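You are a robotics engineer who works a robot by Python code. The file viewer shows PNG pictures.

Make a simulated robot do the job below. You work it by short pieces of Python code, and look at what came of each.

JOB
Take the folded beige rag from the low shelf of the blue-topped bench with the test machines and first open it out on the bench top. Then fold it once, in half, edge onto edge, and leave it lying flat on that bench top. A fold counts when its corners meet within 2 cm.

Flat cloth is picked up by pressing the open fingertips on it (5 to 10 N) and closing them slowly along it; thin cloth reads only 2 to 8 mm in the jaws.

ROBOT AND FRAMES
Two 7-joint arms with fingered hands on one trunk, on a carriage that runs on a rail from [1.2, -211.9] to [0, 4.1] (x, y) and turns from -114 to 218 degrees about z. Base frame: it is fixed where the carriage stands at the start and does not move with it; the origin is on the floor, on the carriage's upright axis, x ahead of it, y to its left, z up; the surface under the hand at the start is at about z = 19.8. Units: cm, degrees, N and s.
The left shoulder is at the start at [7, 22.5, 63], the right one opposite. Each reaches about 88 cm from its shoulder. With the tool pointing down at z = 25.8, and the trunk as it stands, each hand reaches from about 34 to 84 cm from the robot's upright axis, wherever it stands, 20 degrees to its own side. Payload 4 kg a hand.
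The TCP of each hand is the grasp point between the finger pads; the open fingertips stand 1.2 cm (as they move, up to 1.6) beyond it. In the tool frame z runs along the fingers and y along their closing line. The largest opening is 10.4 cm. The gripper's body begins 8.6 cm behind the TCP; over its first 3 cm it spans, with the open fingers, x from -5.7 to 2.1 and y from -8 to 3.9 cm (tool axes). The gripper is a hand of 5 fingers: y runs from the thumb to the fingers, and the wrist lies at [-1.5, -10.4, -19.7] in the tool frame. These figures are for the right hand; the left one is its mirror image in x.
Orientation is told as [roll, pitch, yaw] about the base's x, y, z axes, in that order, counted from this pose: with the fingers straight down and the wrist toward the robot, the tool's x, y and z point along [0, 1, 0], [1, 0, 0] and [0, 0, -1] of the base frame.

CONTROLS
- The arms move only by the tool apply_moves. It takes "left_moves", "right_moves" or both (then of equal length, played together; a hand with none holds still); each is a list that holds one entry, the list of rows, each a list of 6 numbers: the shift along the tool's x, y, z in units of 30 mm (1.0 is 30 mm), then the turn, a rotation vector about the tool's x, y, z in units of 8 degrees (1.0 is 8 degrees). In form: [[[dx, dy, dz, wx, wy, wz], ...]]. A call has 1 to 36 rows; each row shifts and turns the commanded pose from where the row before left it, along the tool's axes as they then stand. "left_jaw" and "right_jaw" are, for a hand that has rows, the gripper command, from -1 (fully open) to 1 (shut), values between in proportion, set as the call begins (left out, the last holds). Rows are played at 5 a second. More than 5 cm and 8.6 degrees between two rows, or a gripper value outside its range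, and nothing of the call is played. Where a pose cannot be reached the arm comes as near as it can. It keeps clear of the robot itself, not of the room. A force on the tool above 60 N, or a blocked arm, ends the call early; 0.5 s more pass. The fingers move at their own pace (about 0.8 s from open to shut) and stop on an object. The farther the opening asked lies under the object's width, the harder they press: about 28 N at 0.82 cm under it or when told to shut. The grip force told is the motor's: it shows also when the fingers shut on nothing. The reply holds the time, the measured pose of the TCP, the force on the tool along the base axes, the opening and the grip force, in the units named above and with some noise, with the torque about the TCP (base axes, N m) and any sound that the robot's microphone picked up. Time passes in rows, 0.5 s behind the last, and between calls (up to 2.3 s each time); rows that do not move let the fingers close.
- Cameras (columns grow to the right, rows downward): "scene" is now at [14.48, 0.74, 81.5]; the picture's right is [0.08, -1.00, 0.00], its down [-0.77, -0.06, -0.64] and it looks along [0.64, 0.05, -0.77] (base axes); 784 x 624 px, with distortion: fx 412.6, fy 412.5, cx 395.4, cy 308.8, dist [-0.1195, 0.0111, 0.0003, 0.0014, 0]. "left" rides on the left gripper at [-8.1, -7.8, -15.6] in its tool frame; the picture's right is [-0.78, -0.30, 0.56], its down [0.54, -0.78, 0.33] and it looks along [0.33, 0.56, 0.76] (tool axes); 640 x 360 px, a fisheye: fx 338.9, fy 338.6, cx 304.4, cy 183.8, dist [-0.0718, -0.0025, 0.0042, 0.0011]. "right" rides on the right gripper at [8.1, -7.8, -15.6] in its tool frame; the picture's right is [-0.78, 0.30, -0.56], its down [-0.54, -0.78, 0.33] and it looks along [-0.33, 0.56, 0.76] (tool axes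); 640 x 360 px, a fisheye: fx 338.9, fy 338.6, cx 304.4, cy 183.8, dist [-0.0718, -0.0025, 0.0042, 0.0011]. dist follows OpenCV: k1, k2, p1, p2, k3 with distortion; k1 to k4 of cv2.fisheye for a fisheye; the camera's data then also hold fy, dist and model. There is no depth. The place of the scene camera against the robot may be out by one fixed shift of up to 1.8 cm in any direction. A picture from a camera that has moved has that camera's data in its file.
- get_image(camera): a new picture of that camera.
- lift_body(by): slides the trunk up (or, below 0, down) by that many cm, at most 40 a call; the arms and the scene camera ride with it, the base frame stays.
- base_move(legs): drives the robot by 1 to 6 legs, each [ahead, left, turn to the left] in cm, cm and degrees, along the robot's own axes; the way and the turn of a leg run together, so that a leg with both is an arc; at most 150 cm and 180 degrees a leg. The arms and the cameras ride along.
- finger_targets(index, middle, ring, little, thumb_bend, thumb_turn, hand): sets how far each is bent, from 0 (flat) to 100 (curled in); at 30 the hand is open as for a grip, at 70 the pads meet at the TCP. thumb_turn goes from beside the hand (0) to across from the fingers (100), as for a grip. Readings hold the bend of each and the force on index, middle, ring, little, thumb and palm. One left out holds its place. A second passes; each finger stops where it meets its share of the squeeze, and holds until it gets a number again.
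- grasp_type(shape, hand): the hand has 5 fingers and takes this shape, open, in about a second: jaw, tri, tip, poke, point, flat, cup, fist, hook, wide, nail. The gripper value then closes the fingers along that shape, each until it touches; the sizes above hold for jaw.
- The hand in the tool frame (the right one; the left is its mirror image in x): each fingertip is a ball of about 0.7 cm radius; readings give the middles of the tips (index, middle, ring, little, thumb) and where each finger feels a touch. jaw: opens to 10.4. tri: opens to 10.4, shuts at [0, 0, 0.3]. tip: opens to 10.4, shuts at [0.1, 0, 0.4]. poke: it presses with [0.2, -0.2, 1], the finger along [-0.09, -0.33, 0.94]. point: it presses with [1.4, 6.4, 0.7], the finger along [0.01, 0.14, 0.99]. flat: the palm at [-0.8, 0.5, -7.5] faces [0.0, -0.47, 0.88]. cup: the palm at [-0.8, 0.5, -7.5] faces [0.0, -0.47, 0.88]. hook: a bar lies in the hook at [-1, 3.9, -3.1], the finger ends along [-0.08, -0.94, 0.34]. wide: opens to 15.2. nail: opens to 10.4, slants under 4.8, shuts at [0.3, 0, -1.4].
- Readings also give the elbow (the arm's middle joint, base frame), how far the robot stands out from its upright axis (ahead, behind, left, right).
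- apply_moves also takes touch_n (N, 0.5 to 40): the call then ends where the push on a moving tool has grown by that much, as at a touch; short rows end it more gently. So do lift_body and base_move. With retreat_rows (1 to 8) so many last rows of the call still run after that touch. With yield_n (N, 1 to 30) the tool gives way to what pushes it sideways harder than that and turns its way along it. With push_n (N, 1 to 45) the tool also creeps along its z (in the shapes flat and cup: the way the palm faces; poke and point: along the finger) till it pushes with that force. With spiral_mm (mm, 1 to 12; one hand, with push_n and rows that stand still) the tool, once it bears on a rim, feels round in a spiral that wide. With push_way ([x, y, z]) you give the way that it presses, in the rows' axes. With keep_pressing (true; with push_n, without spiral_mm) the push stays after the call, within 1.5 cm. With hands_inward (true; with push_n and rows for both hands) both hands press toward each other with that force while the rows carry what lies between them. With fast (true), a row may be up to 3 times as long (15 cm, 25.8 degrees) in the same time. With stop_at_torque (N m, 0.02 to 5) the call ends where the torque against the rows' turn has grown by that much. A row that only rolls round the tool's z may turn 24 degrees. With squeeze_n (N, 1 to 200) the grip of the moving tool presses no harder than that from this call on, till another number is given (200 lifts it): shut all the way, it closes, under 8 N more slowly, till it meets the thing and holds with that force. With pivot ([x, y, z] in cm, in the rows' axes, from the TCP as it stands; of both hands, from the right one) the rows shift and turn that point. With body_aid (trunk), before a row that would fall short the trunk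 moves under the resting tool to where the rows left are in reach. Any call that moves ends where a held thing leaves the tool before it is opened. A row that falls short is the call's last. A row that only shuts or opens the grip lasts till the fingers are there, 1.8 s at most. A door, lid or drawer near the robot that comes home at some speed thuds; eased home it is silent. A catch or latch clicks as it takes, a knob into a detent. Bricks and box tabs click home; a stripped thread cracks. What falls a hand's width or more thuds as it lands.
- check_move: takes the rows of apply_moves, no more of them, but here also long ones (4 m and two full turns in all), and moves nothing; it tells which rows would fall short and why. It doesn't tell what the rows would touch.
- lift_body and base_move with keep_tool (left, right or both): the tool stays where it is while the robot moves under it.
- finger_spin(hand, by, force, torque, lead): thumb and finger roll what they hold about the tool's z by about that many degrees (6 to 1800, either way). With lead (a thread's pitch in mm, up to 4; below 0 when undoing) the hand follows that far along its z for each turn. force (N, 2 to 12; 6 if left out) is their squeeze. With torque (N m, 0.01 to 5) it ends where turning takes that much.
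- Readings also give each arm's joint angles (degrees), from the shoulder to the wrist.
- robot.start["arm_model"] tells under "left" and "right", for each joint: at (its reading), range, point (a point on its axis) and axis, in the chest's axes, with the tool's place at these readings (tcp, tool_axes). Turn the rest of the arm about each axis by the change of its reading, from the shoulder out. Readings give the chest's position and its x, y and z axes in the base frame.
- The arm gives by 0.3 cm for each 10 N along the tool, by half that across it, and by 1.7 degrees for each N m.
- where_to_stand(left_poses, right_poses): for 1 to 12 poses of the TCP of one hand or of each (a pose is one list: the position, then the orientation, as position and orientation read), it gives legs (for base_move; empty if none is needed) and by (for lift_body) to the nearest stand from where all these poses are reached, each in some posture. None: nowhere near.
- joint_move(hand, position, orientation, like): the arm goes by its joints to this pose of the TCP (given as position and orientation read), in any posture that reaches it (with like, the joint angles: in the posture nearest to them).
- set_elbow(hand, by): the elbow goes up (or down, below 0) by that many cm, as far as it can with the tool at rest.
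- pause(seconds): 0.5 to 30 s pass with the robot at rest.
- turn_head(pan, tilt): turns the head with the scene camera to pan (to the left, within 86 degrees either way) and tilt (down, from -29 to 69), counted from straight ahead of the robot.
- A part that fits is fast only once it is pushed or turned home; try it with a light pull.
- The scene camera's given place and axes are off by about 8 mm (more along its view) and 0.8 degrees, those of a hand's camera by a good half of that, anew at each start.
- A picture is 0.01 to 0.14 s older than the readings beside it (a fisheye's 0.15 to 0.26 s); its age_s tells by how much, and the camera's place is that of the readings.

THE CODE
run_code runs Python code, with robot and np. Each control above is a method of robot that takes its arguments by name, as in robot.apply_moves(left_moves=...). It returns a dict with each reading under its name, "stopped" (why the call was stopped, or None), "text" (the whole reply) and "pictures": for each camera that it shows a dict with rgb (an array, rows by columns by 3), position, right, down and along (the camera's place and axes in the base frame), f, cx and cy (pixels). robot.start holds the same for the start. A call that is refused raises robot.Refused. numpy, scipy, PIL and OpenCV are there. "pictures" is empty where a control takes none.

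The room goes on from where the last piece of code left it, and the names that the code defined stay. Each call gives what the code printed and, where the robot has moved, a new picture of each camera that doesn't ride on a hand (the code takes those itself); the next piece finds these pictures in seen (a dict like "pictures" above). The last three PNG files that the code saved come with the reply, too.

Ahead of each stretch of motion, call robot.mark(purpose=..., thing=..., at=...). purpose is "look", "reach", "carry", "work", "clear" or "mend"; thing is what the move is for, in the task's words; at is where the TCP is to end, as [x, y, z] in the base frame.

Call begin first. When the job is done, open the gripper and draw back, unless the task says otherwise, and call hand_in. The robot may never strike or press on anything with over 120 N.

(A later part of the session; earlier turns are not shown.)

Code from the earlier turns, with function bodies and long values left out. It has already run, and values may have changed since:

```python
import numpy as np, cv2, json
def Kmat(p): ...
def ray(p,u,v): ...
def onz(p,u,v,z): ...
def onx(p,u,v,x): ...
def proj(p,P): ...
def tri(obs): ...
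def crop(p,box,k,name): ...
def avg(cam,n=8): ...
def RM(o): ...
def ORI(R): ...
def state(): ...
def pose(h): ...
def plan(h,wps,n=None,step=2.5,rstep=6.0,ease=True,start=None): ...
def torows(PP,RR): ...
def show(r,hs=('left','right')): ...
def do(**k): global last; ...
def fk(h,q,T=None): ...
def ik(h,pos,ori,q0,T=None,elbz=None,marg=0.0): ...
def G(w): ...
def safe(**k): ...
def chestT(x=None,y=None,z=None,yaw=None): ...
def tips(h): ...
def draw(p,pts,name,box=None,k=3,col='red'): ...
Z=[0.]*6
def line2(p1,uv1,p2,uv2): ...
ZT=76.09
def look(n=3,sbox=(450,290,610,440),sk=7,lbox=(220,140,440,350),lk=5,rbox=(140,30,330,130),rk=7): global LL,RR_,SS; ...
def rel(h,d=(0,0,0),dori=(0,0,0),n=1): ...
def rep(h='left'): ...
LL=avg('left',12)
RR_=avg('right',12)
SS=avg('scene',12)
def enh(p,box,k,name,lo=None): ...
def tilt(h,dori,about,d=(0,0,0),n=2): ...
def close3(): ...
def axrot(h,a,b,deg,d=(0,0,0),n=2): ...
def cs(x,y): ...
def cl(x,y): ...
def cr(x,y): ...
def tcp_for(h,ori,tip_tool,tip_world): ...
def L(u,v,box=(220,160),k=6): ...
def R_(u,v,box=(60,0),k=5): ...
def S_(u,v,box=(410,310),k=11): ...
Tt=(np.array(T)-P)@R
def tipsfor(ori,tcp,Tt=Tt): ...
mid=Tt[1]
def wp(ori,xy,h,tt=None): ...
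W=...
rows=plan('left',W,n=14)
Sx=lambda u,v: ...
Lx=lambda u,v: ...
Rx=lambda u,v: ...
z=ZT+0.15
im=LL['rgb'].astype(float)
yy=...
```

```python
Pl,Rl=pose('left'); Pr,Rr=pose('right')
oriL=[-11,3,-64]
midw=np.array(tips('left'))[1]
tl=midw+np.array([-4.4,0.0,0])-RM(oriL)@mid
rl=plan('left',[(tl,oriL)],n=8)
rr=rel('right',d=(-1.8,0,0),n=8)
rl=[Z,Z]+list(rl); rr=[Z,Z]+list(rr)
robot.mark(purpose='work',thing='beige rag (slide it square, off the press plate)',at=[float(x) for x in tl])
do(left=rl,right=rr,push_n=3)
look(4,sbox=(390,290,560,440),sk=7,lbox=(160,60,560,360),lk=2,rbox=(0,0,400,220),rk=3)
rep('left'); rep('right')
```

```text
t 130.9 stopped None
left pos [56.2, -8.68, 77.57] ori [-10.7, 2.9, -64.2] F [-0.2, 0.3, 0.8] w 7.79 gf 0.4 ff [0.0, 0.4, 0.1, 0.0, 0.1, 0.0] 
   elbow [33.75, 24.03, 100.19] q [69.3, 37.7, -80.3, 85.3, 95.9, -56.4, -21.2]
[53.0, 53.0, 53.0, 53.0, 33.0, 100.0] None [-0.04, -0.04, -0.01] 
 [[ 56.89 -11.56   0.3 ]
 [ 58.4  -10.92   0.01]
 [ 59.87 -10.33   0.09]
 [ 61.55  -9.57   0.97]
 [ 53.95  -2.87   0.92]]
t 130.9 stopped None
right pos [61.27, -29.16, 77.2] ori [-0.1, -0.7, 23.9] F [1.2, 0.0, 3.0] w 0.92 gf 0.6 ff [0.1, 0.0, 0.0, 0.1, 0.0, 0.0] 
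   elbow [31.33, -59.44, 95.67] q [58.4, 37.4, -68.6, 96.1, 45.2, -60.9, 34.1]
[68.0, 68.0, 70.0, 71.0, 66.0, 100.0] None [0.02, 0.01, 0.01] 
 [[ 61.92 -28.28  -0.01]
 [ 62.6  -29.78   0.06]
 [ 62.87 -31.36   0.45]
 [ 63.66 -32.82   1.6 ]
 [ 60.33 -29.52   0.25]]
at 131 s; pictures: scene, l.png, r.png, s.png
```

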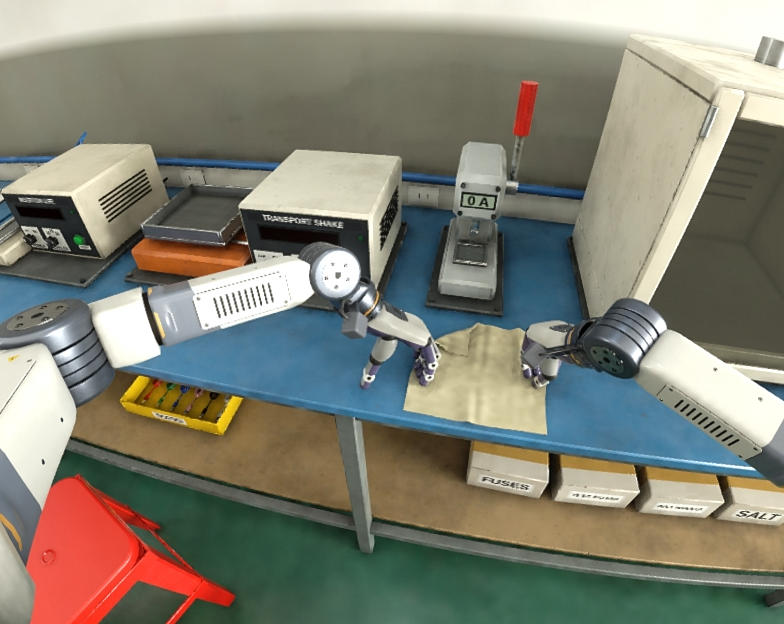

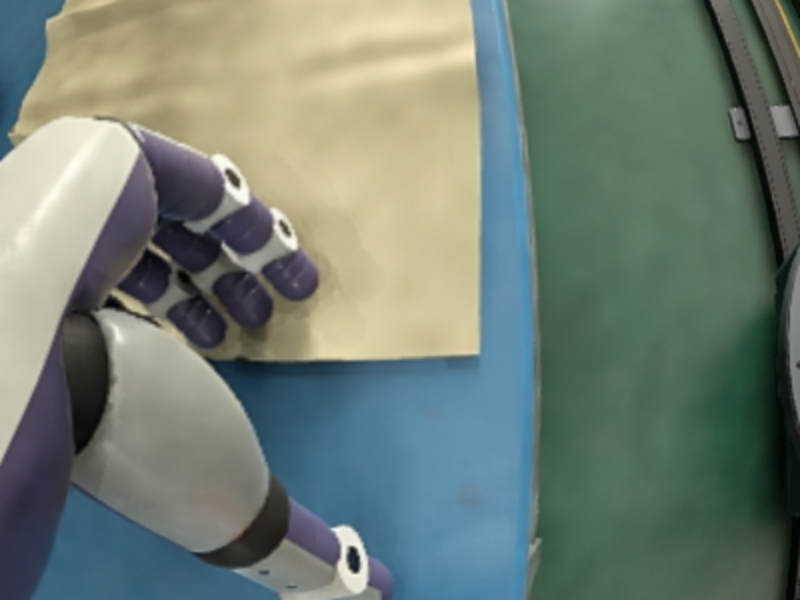

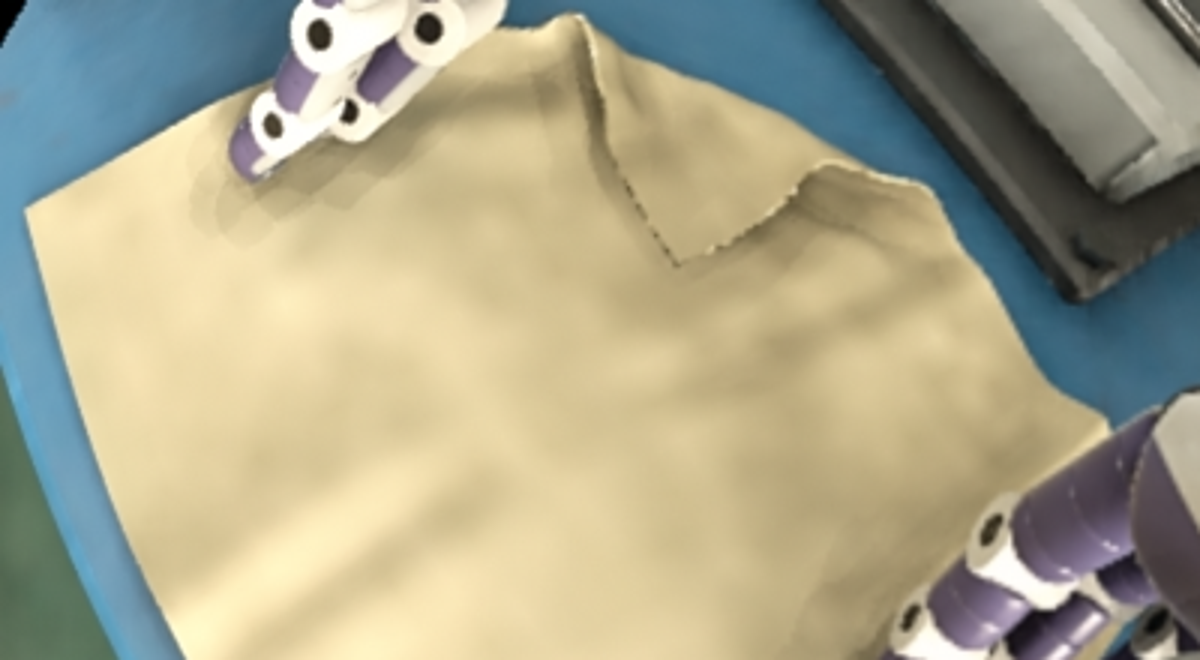

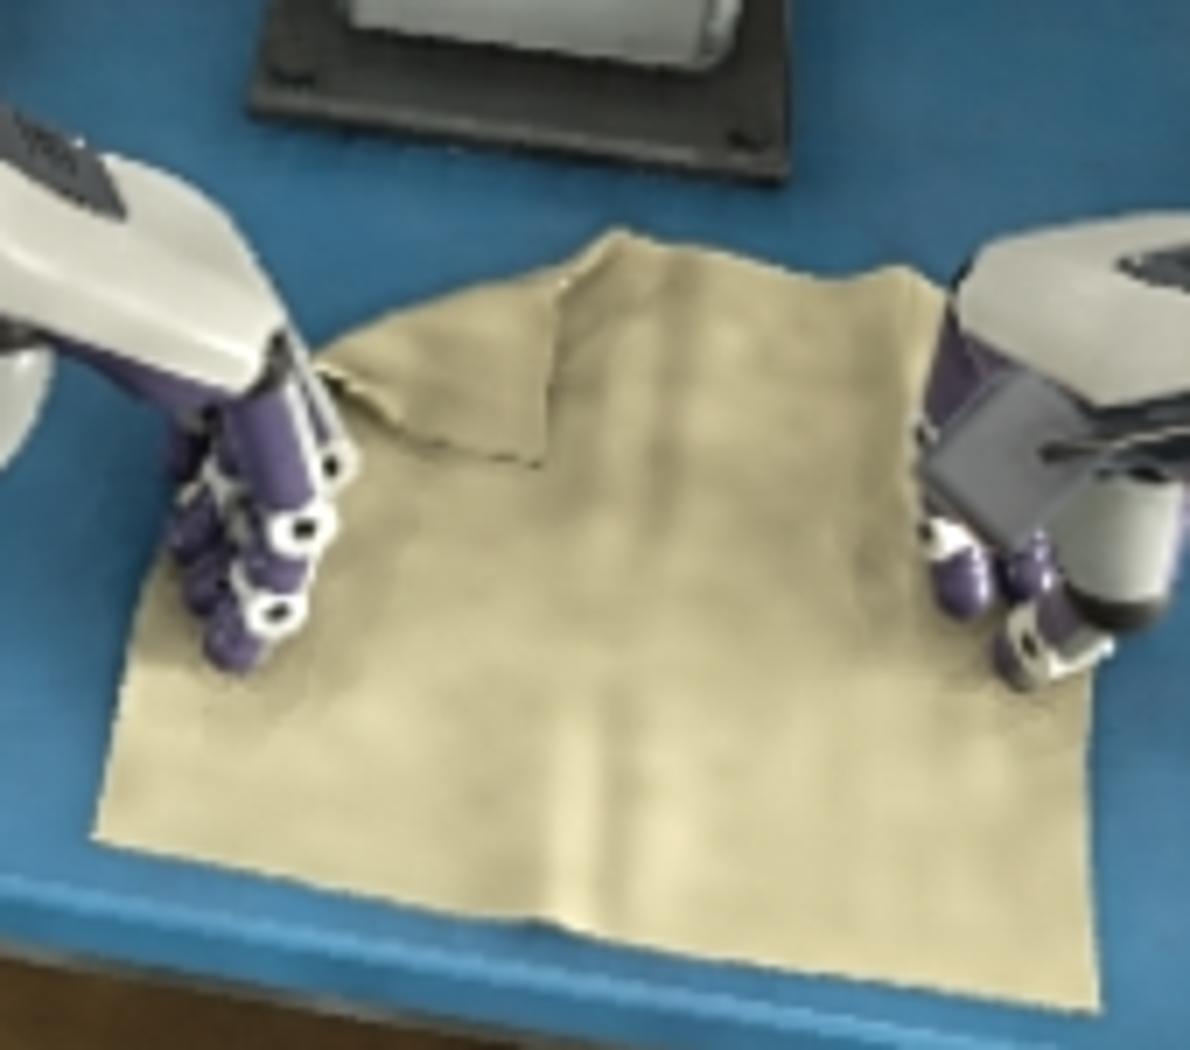

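```python
print('NL',np.round(onz(SS,*Sx(92,837),z),2),np.round(onz(RR_,*Rx(25,211),z),2))
print('NR',np.round(onz(SS,*Sx(1101,1013),z),2))
print('flap tip',np.round(onz(SS,*Sx(543,466),z+.15),2),np.round(onz(RR_,*Rx(678,266),z+.15),2))
print('kink',tri([(SS,*Sx(312,362)),(RR_,*Rx(578,15))]))
print('far loop',tri([(SS,*Sx(560,287)),(RR_,*Rx(812,168))]))
print('far peak',tri([(SS,*Sx(620,230)),(RR_,*Rx(928,187))]))
print('ruck',tri([(SS,*Sx(905,266)),(RR_,*Rx(1105,415))]))
look(6,sbox=(425,305,505,375),sk=14,lbox=(160,60,560,360),lk=1,rbox=(160,0,340,110),rk=7)
```

```text
NL [51.16 -9.16 76.24] [ 51.57 -10.24  76.24]
NR [ 50.97 -30.94  76.24]
flap tip [ 63.93 -17.93  76.39] [ 64.16 -18.65  76.39]
kink (array([ 64.96, -11.96,  77.78]), [0.02, 0.02])
far loop (array([ 69.26, -17.77,  77.02]), [0.26, 0.26])
far peak (array([ 72.55, -19.28,  76.66]), [0.06, 0.06])
ruck (array([ 72.82, -26.95,  76.6 ]), [0.17, 0.17])
at 131 s; pictures: l.png, r.png, s.png
```

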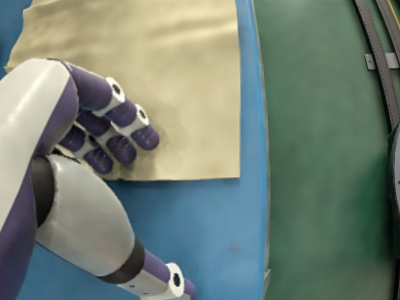

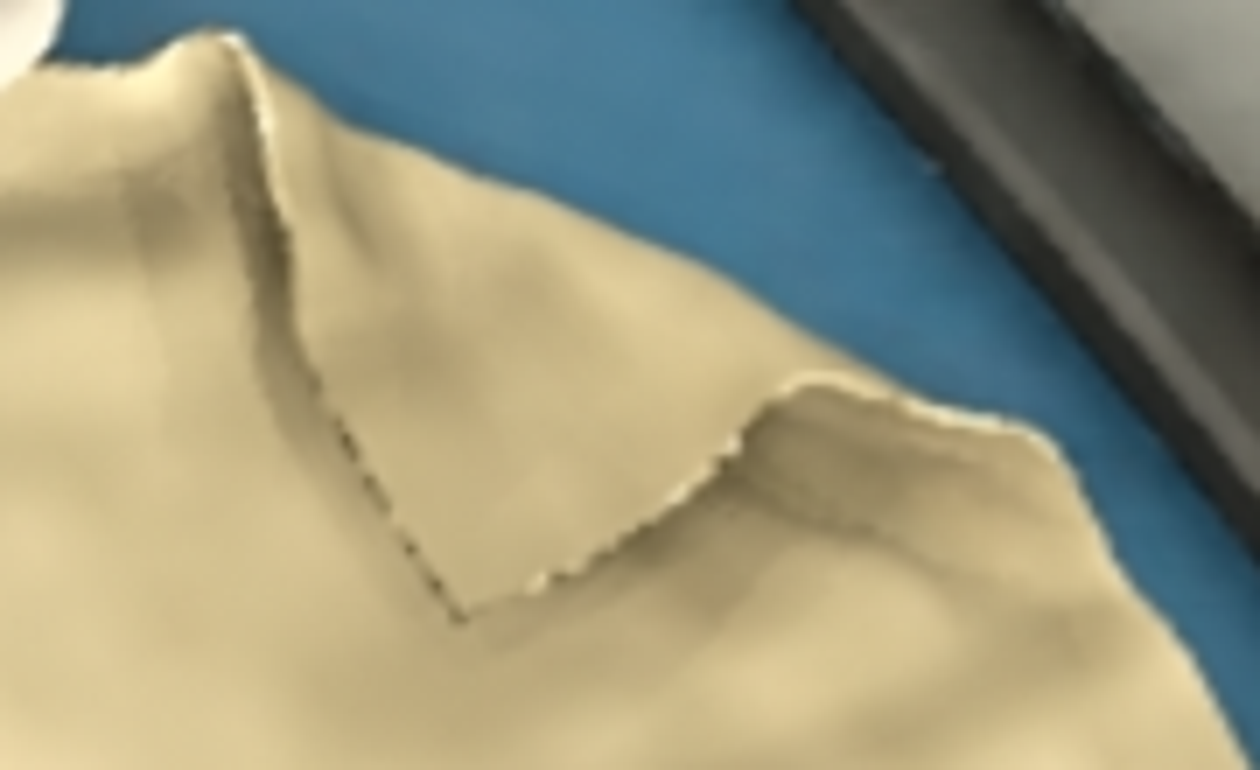

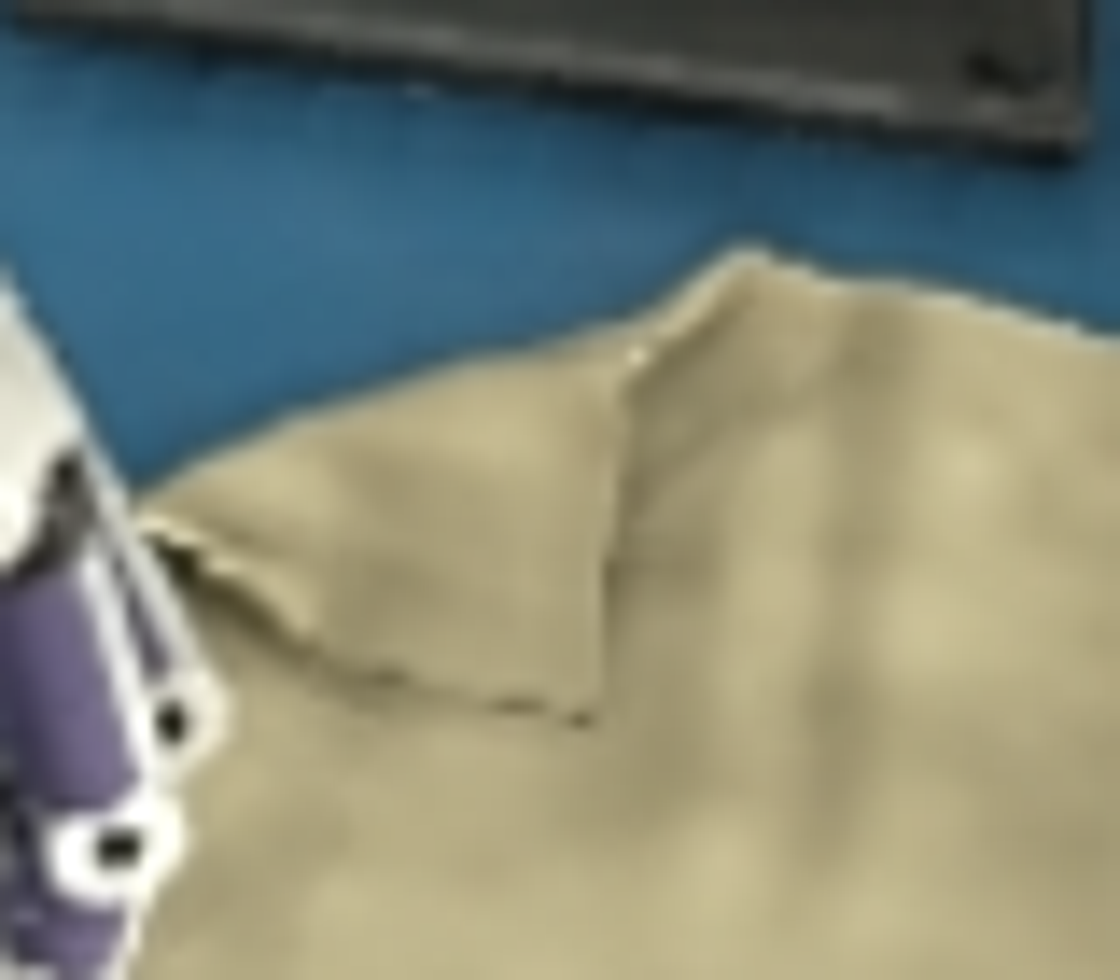

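```python
ori=[-11,3,-66]
W=[wp(ori,(59.0,-11.5),2.2),wp(ori,(63,-16),3.4),wp(ori,(67.5,-20.3),2.4),wp(ori,(68.0,-20.7),0.4)]
Wend=wp(ori,(70.8,-11.4),0.3)
for w in W+[Wend]:
    R_w=RM(w[1]); print(np.round(w[0],1),'wrist',np.round(w[0]+R_w@[1.5,-10.4,-19.7],1),'body',np.round(w[0]+R_w@[5.8,4,-4],1),np.round(w[0]+R_w@[5.8,3.9,-11],1),np.round(w[0]+R_w@[5.8,-8,-11],1),'thumb',np.round(tipsfor(w[1],w[0])[4],1))
rows=plan('left',W,n=12)
c=robot.check_move(left_moves=[[list(map(float,r)) for r in plan('left',W+[Wend],n=18)]]); print(c['text'][:400])
robot.mark(purpose='reach',thing='far corner of the rag',at=[float(x) for x in W[-1][0]])
safe(left=rows)
look(4,sbox=(390,290,560,440),sk=7,lbox=(160,60,560,360),lk=3,rbox=(60,0,400,200),rk=4)
rep('left'); rep('right')
```

```text
[56.9 -9.2 79.8] wrist [57.8  1.5 99.3] body [ 64.5 -10.3  82.4] [ 65.8 -10.   89.2] [61.   0.8 89.9] thumb [54.8 -3.3 79.9]
[ 60.9 -13.7  81. ] wrist [ 61.8  -3.  100.5] body [ 68.5 -14.8  83.6] [ 69.8 -14.5  90.4] [65.  -3.7 91.1] thumb [58.8 -7.8 81.1]
[ 65.4 -18.   80. ] wrist [66.3 -7.3 99.5] body [ 73.  -19.1  82.6] [ 74.3 -18.8  89.4] [69.5 -8.  90.1] thumb [ 63.3 -12.1  80.1]
[ 65.9 -18.4  78. ] wrist [66.8 -7.7 97.5] body [ 73.5 -19.5  80.6] [ 74.8 -19.2  87.4] [70.  -8.4 88.1] thumb [ 63.8 -12.5  78.1]
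[68.7 -9.1 77.9] wrist [69.6  1.6 97.4] body [ 76.3 -10.2  80.5] [77.6 -9.9 87.3] [72.8  0.9 88. ] thumb [66.6 -3.2 78. ]
every row is in reach
left fingertips at the last pose, as now bent (base frame): [[69.1, -12.0, 77.4], [70.7, -11.4, 77.0], [72.2, -10.7, 77.1], [74.0, -10.2, 78.0], [66.5, -3.2, 78.1]]
t 134.0 stopped None
left pos [65.87, -18.47, 77.83] ori [-11.2, 3.0, -66.1] F [-0.3, 0.1, 0.1] w 7.79 gf 0.1 ff [0.1, 0.0, 0.0, 0.0, 0.0, 0.0] 
   elbow [39.83, 8.73, 100.75] q [73.7, 10.2, -78.5, 45.7, 101.4, -62.0, -36.0]
[53.0, 53.0, 53.0, 53.0, 34.0, 100.0] None [-0.05, 0.02, 0.0] 
 [[ 66.46 -21.37   0.57]
 [ 67.99 -20.78   0.26]
 [ 69.48 -20.24   0.33]
 [ 71.19 -19.54   1.18]
 [ 63.81 -12.59   1.18]]
t 134.0 stopped None
right pos [61.27, -29.17, 77.2] ori [-0.2, -0.7, 23.9] F [-0.1, 0.5, 3.3] w 0.92 gf 0.3 ff [0.0, 0.0, 0.0, 0.1, 0.1, 0.0] 
   elbow [31.34, -59.2, 95.9] q [58.3, 37.4, -68.6, 96.0, 45.2, -60.9, 34.1]
[68.0, 68.0, 70.0, 71.0, 66.0, 100.0] None [0.03, 0.0, 0.0] 
 [[ 61.93 -28.29  -0.01]
 [ 62.6  -29.8    0.07]
 [ 62.87 -31.37   0.46]
 [ 63.66 -32.83   1.6 ]
 [ 60.29 -29.61   0.13]]
at 134 s; pictures: scene, l.png, r.png, s.png
```

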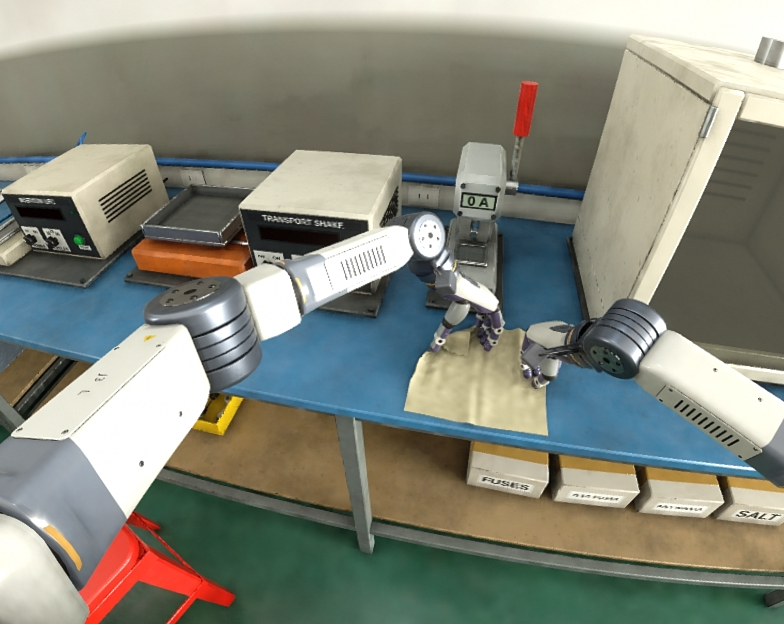

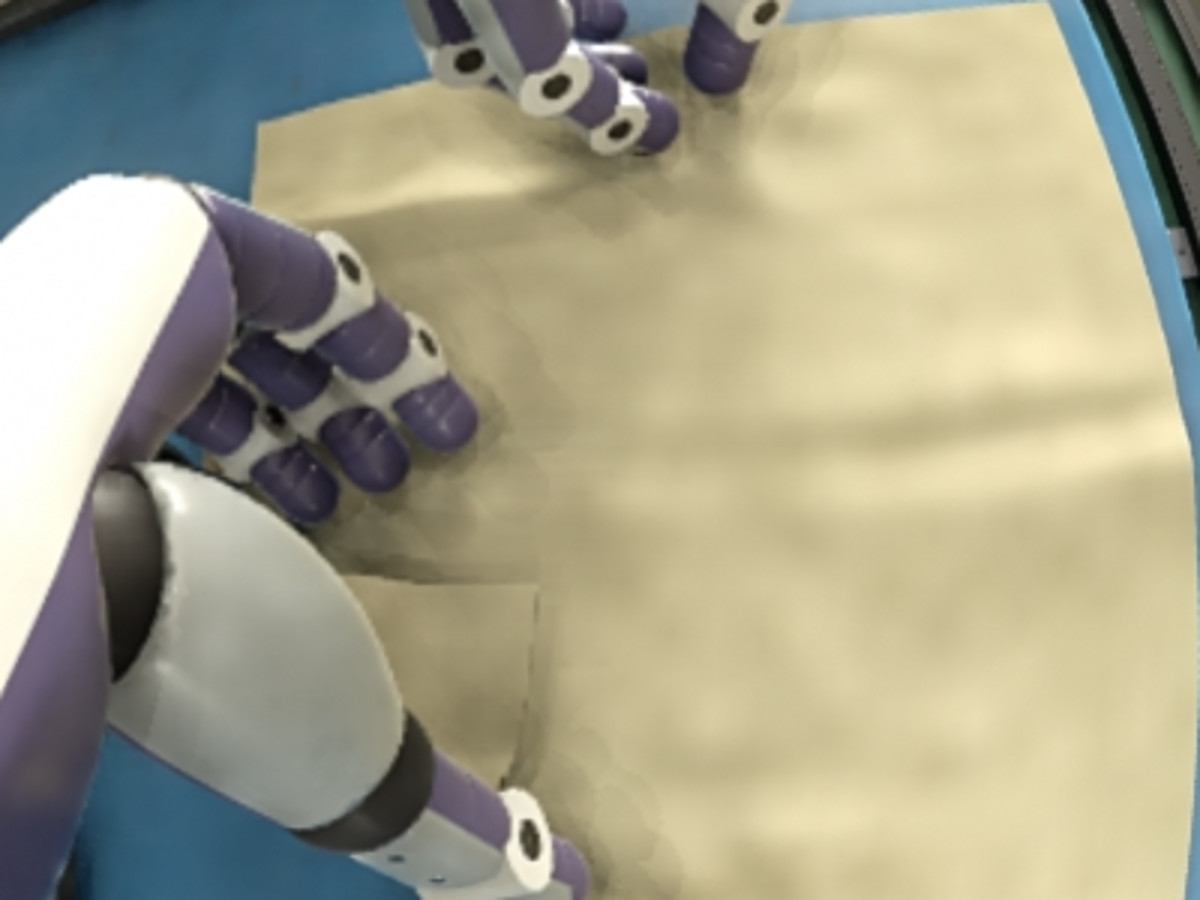

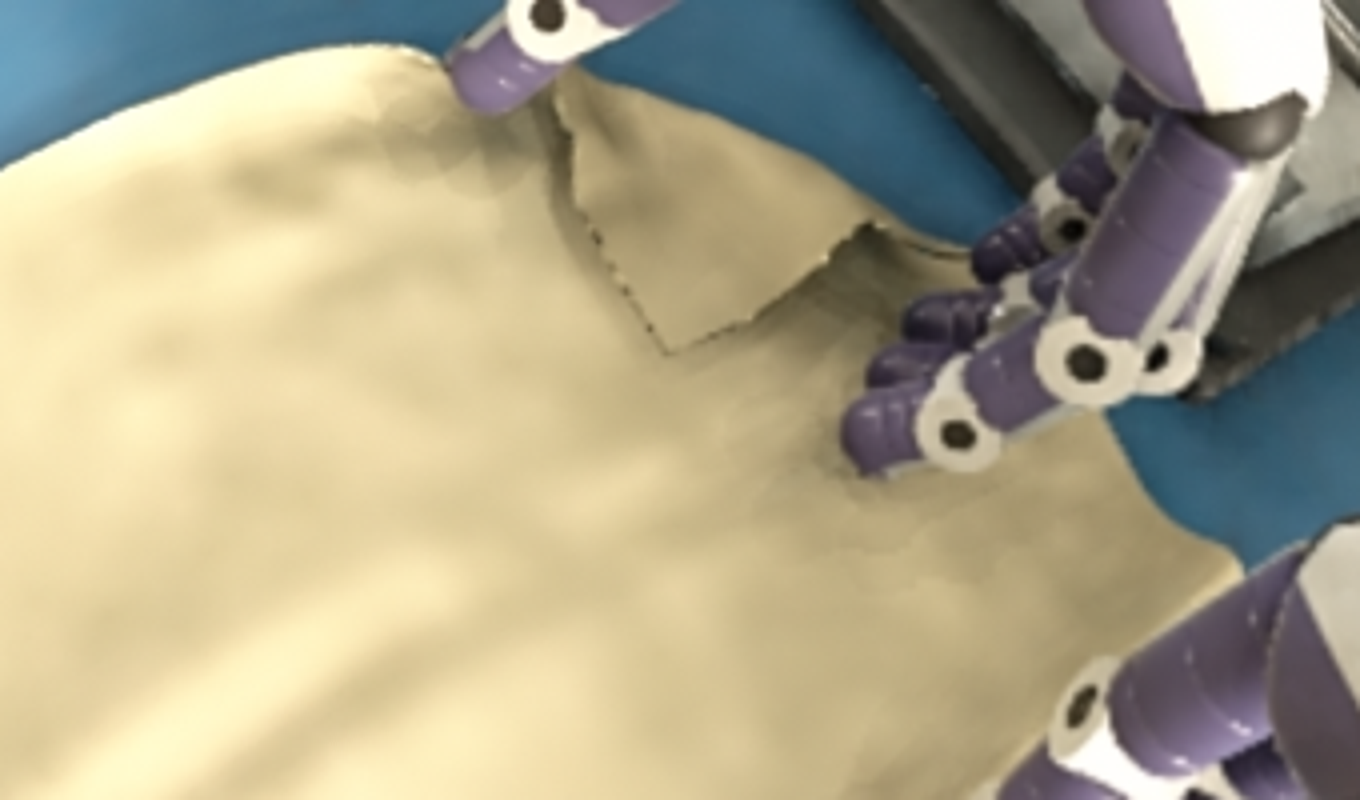

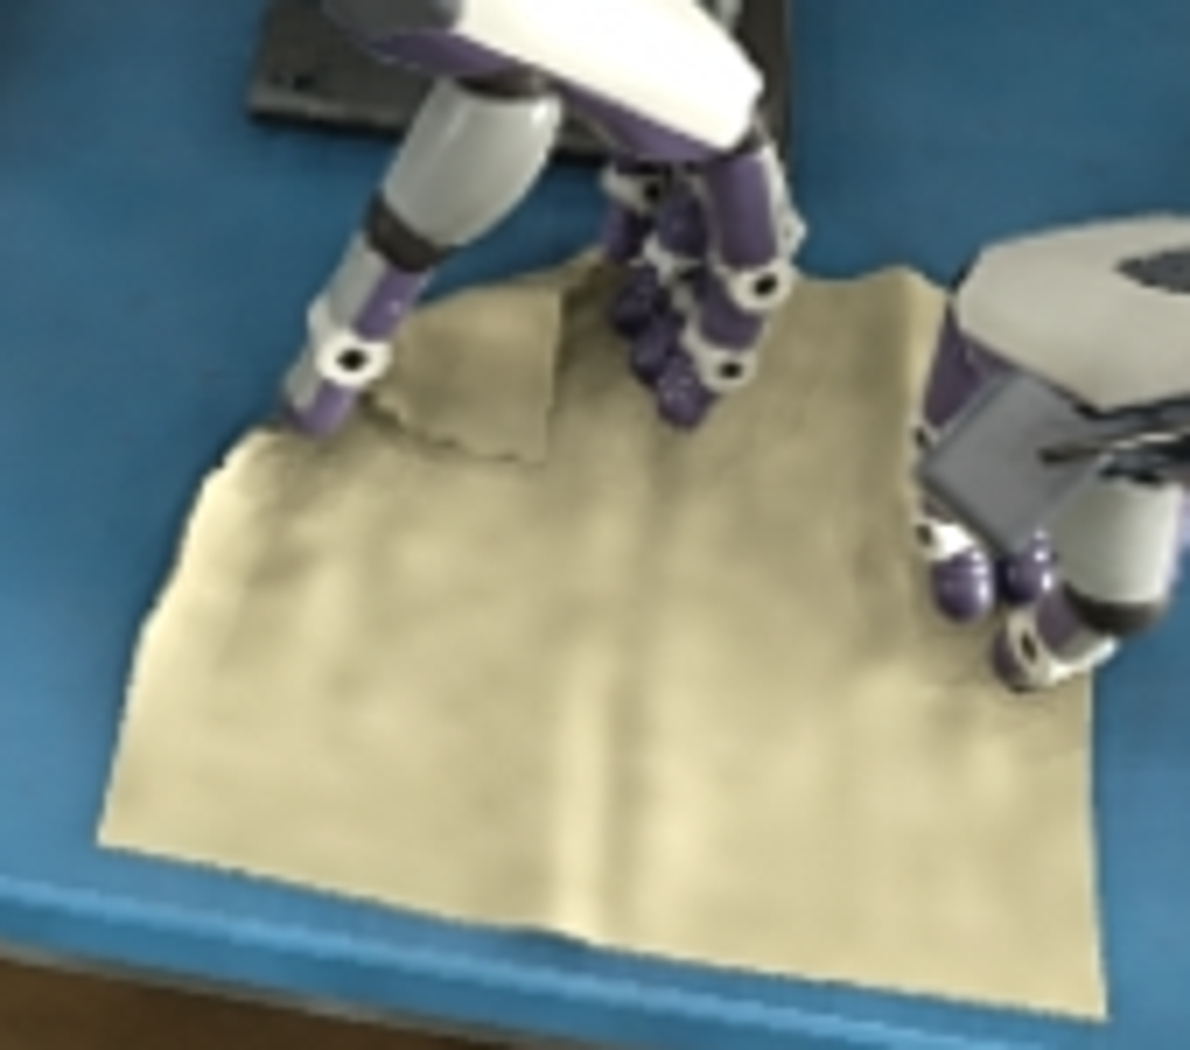

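```python
robot.mark(purpose='work',thing='far corner of the rag',at=[68.0,-9.5,77.9])
rows=rel('left',d=(1.1,5.0,-0.08),n=7)
do(left=rows)
look(4,sbox=(390,290,560,440),sk=7,lbox=(160,60,560,360),lk=3,rbox=(60,0,400,200),rk=4)
rep('left')
```

```text
t 135.5 stopped stopped in row 6 (left hand): the held thing left the tool; the commanded pose is now the measured one
left pos [66.5, -15.48, 77.93] ori [-11.2, 3.0, -66.1] F [0.6, 0.1, 0.2] w 7.79 gf 0.1 ff [0.1, 0.0, 0.0, 0.1, 0.0, 0.0] 
   elbow [39.35, 10.39, 100.44] q [73.3, 12.9, -76.8, 45.8, 101.5, -63.8, -38.6]
[53.0, 53.0, 53.0, 53.0, 34.0, 100.0] None [-0.01, 0.01, -0.02] 
 [[ 67.09 -18.38   0.67]
 [ 68.62 -17.79   0.36]
 [ 70.11 -17.25   0.43]
 [ 71.82 -16.55   1.28]
 [ 64.44  -9.6    1.28]]
at 135 s; pictures: scene, l.png, r.png, s.png
```

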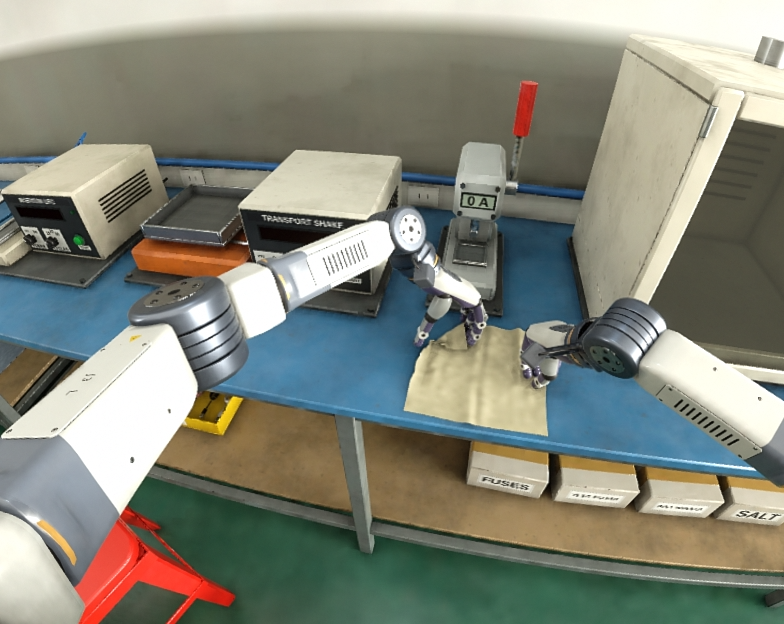

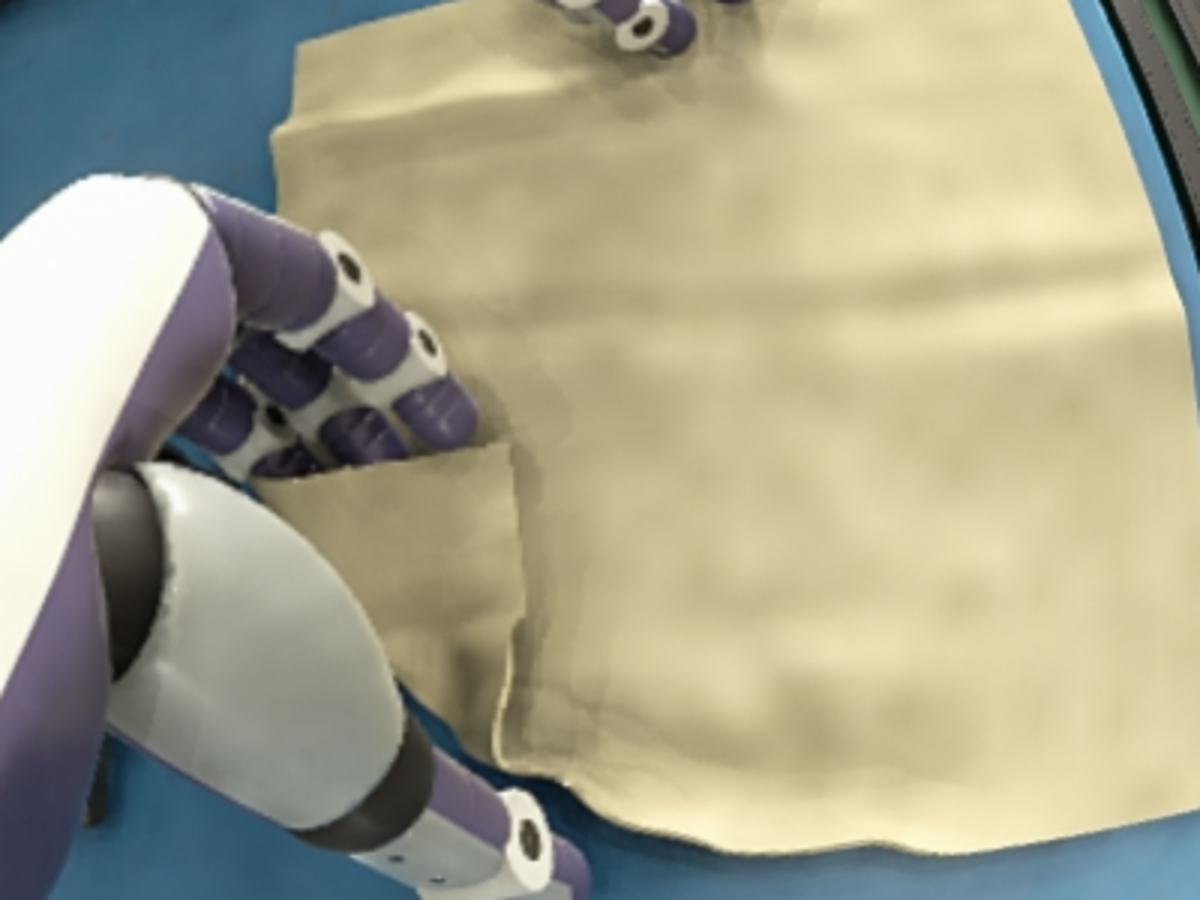

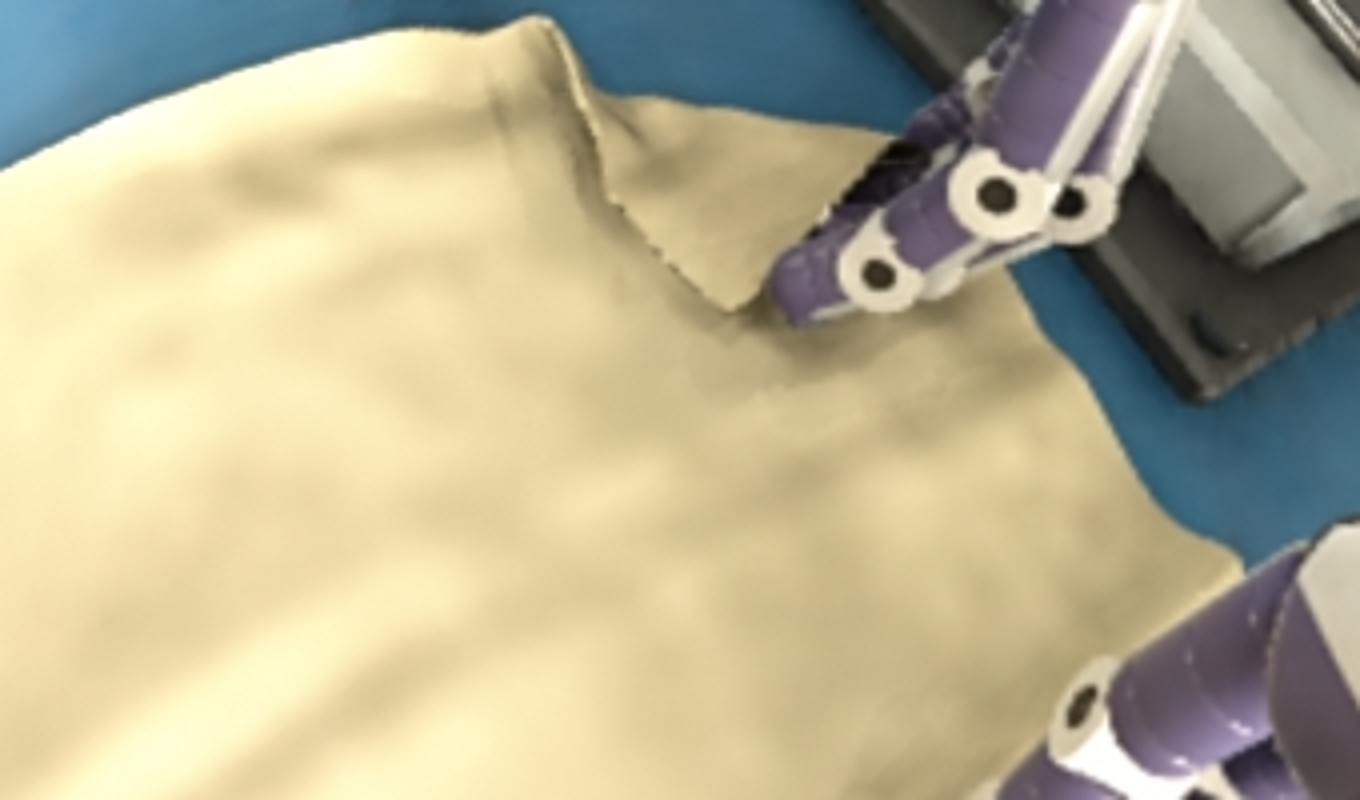

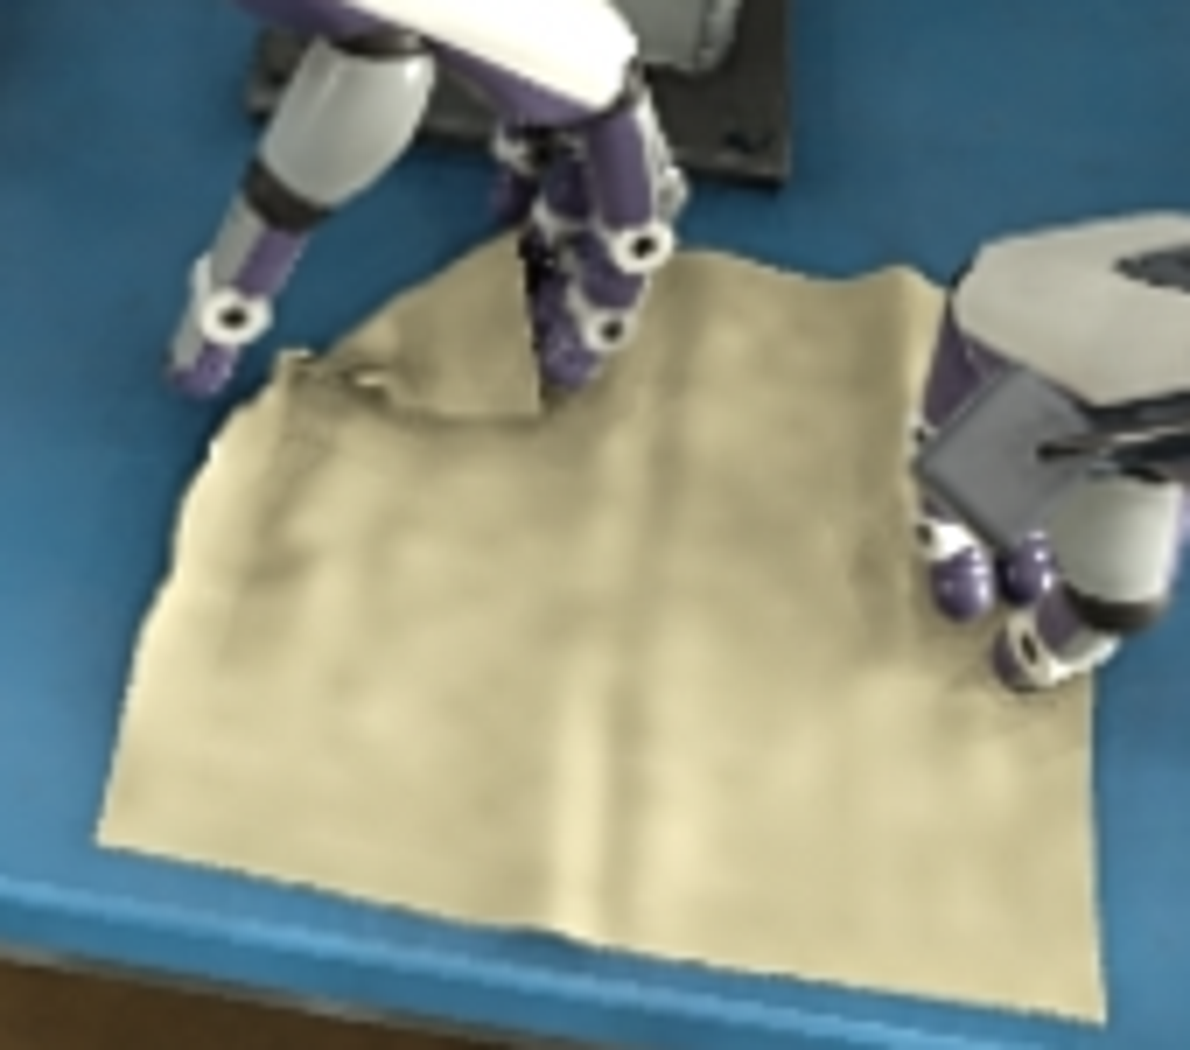

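```python
W=[wp([-11,3,-59],(69.4,-17.1),0.22),wp([-11,3,-55],(70.2,-15.0),0.22),wp([-11,3,-55],(70.6,-11.4),0.3)]
for w in W:
    R_w=RM(w[1]); print(np.round(w[0],1),'wrist',np.round(w[0]+R_w@[1.5,-10.4,-19.7],1),'body',np.round(w[0]+R_w@[5.8,4,-4],1),np.round(w[0]+R_w@[5.8,-8,-11],1),'thumb',np.round(tipsfor(w[1],w[0])[4],1))
robot.mark(purpose='work',thing='far corner of the rag',at=[float(x) for x in W[-1][0]])
safe(left=plan('left',W,n=12))
look(4,sbox=(390,290,560,440),sk=7,lbox=(160,60,560,360),lk=3,rbox=(60,0,400,200),rk=4)
rep('left')
```

```text
[ 67.  -15.1  77.8] wrist [66.7 -4.3 97.4] body [ 74.7 -15.3  80.4] [69.8 -4.6 87.9] thumb [64.2 -9.5 77.9]
[ 67.7 -13.1  77.8] wrist [66.6 -2.4 97.4] body [ 75.3 -12.8  80.4] [69.8 -2.5 87.9] thumb [64.5 -7.8 77.9]
[68.1 -9.5 77.9] wrist [67.   1.2 97.4] body [75.7 -9.2 80.5] [70.2  1.1 88. ] thumb [64.9 -4.2 78. ]
t 138.5 stopped None
left pos [68.04, -9.62, 77.74] ori [-11.1, 3.0, -55.2] F [0.1, 0.0, 0.0] w 7.79 gf 0.1 ff [0.0, 0.0, 0.0, 0.0, 0.0, 0.0] 
   elbow [38.42, 14.99, 100.52] q [72.2, 20.6, -75.5, 50.8, 98.6, -60.4, -30.5]
[53.0, 53.0, 53.0, 53.0, 34.0, 100.0] None [-0.02, 0.02, 0.0] 
 [[ 69.17 -12.35   0.47]
 [ 70.56 -11.49   0.17]
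 [ 71.92 -10.67   0.24]
 [ 73.47  -9.66   1.1 ]
 [ 64.91  -4.23   1.09]]
at 138 s; pictures: scene, l.png, r.png, s.png
```

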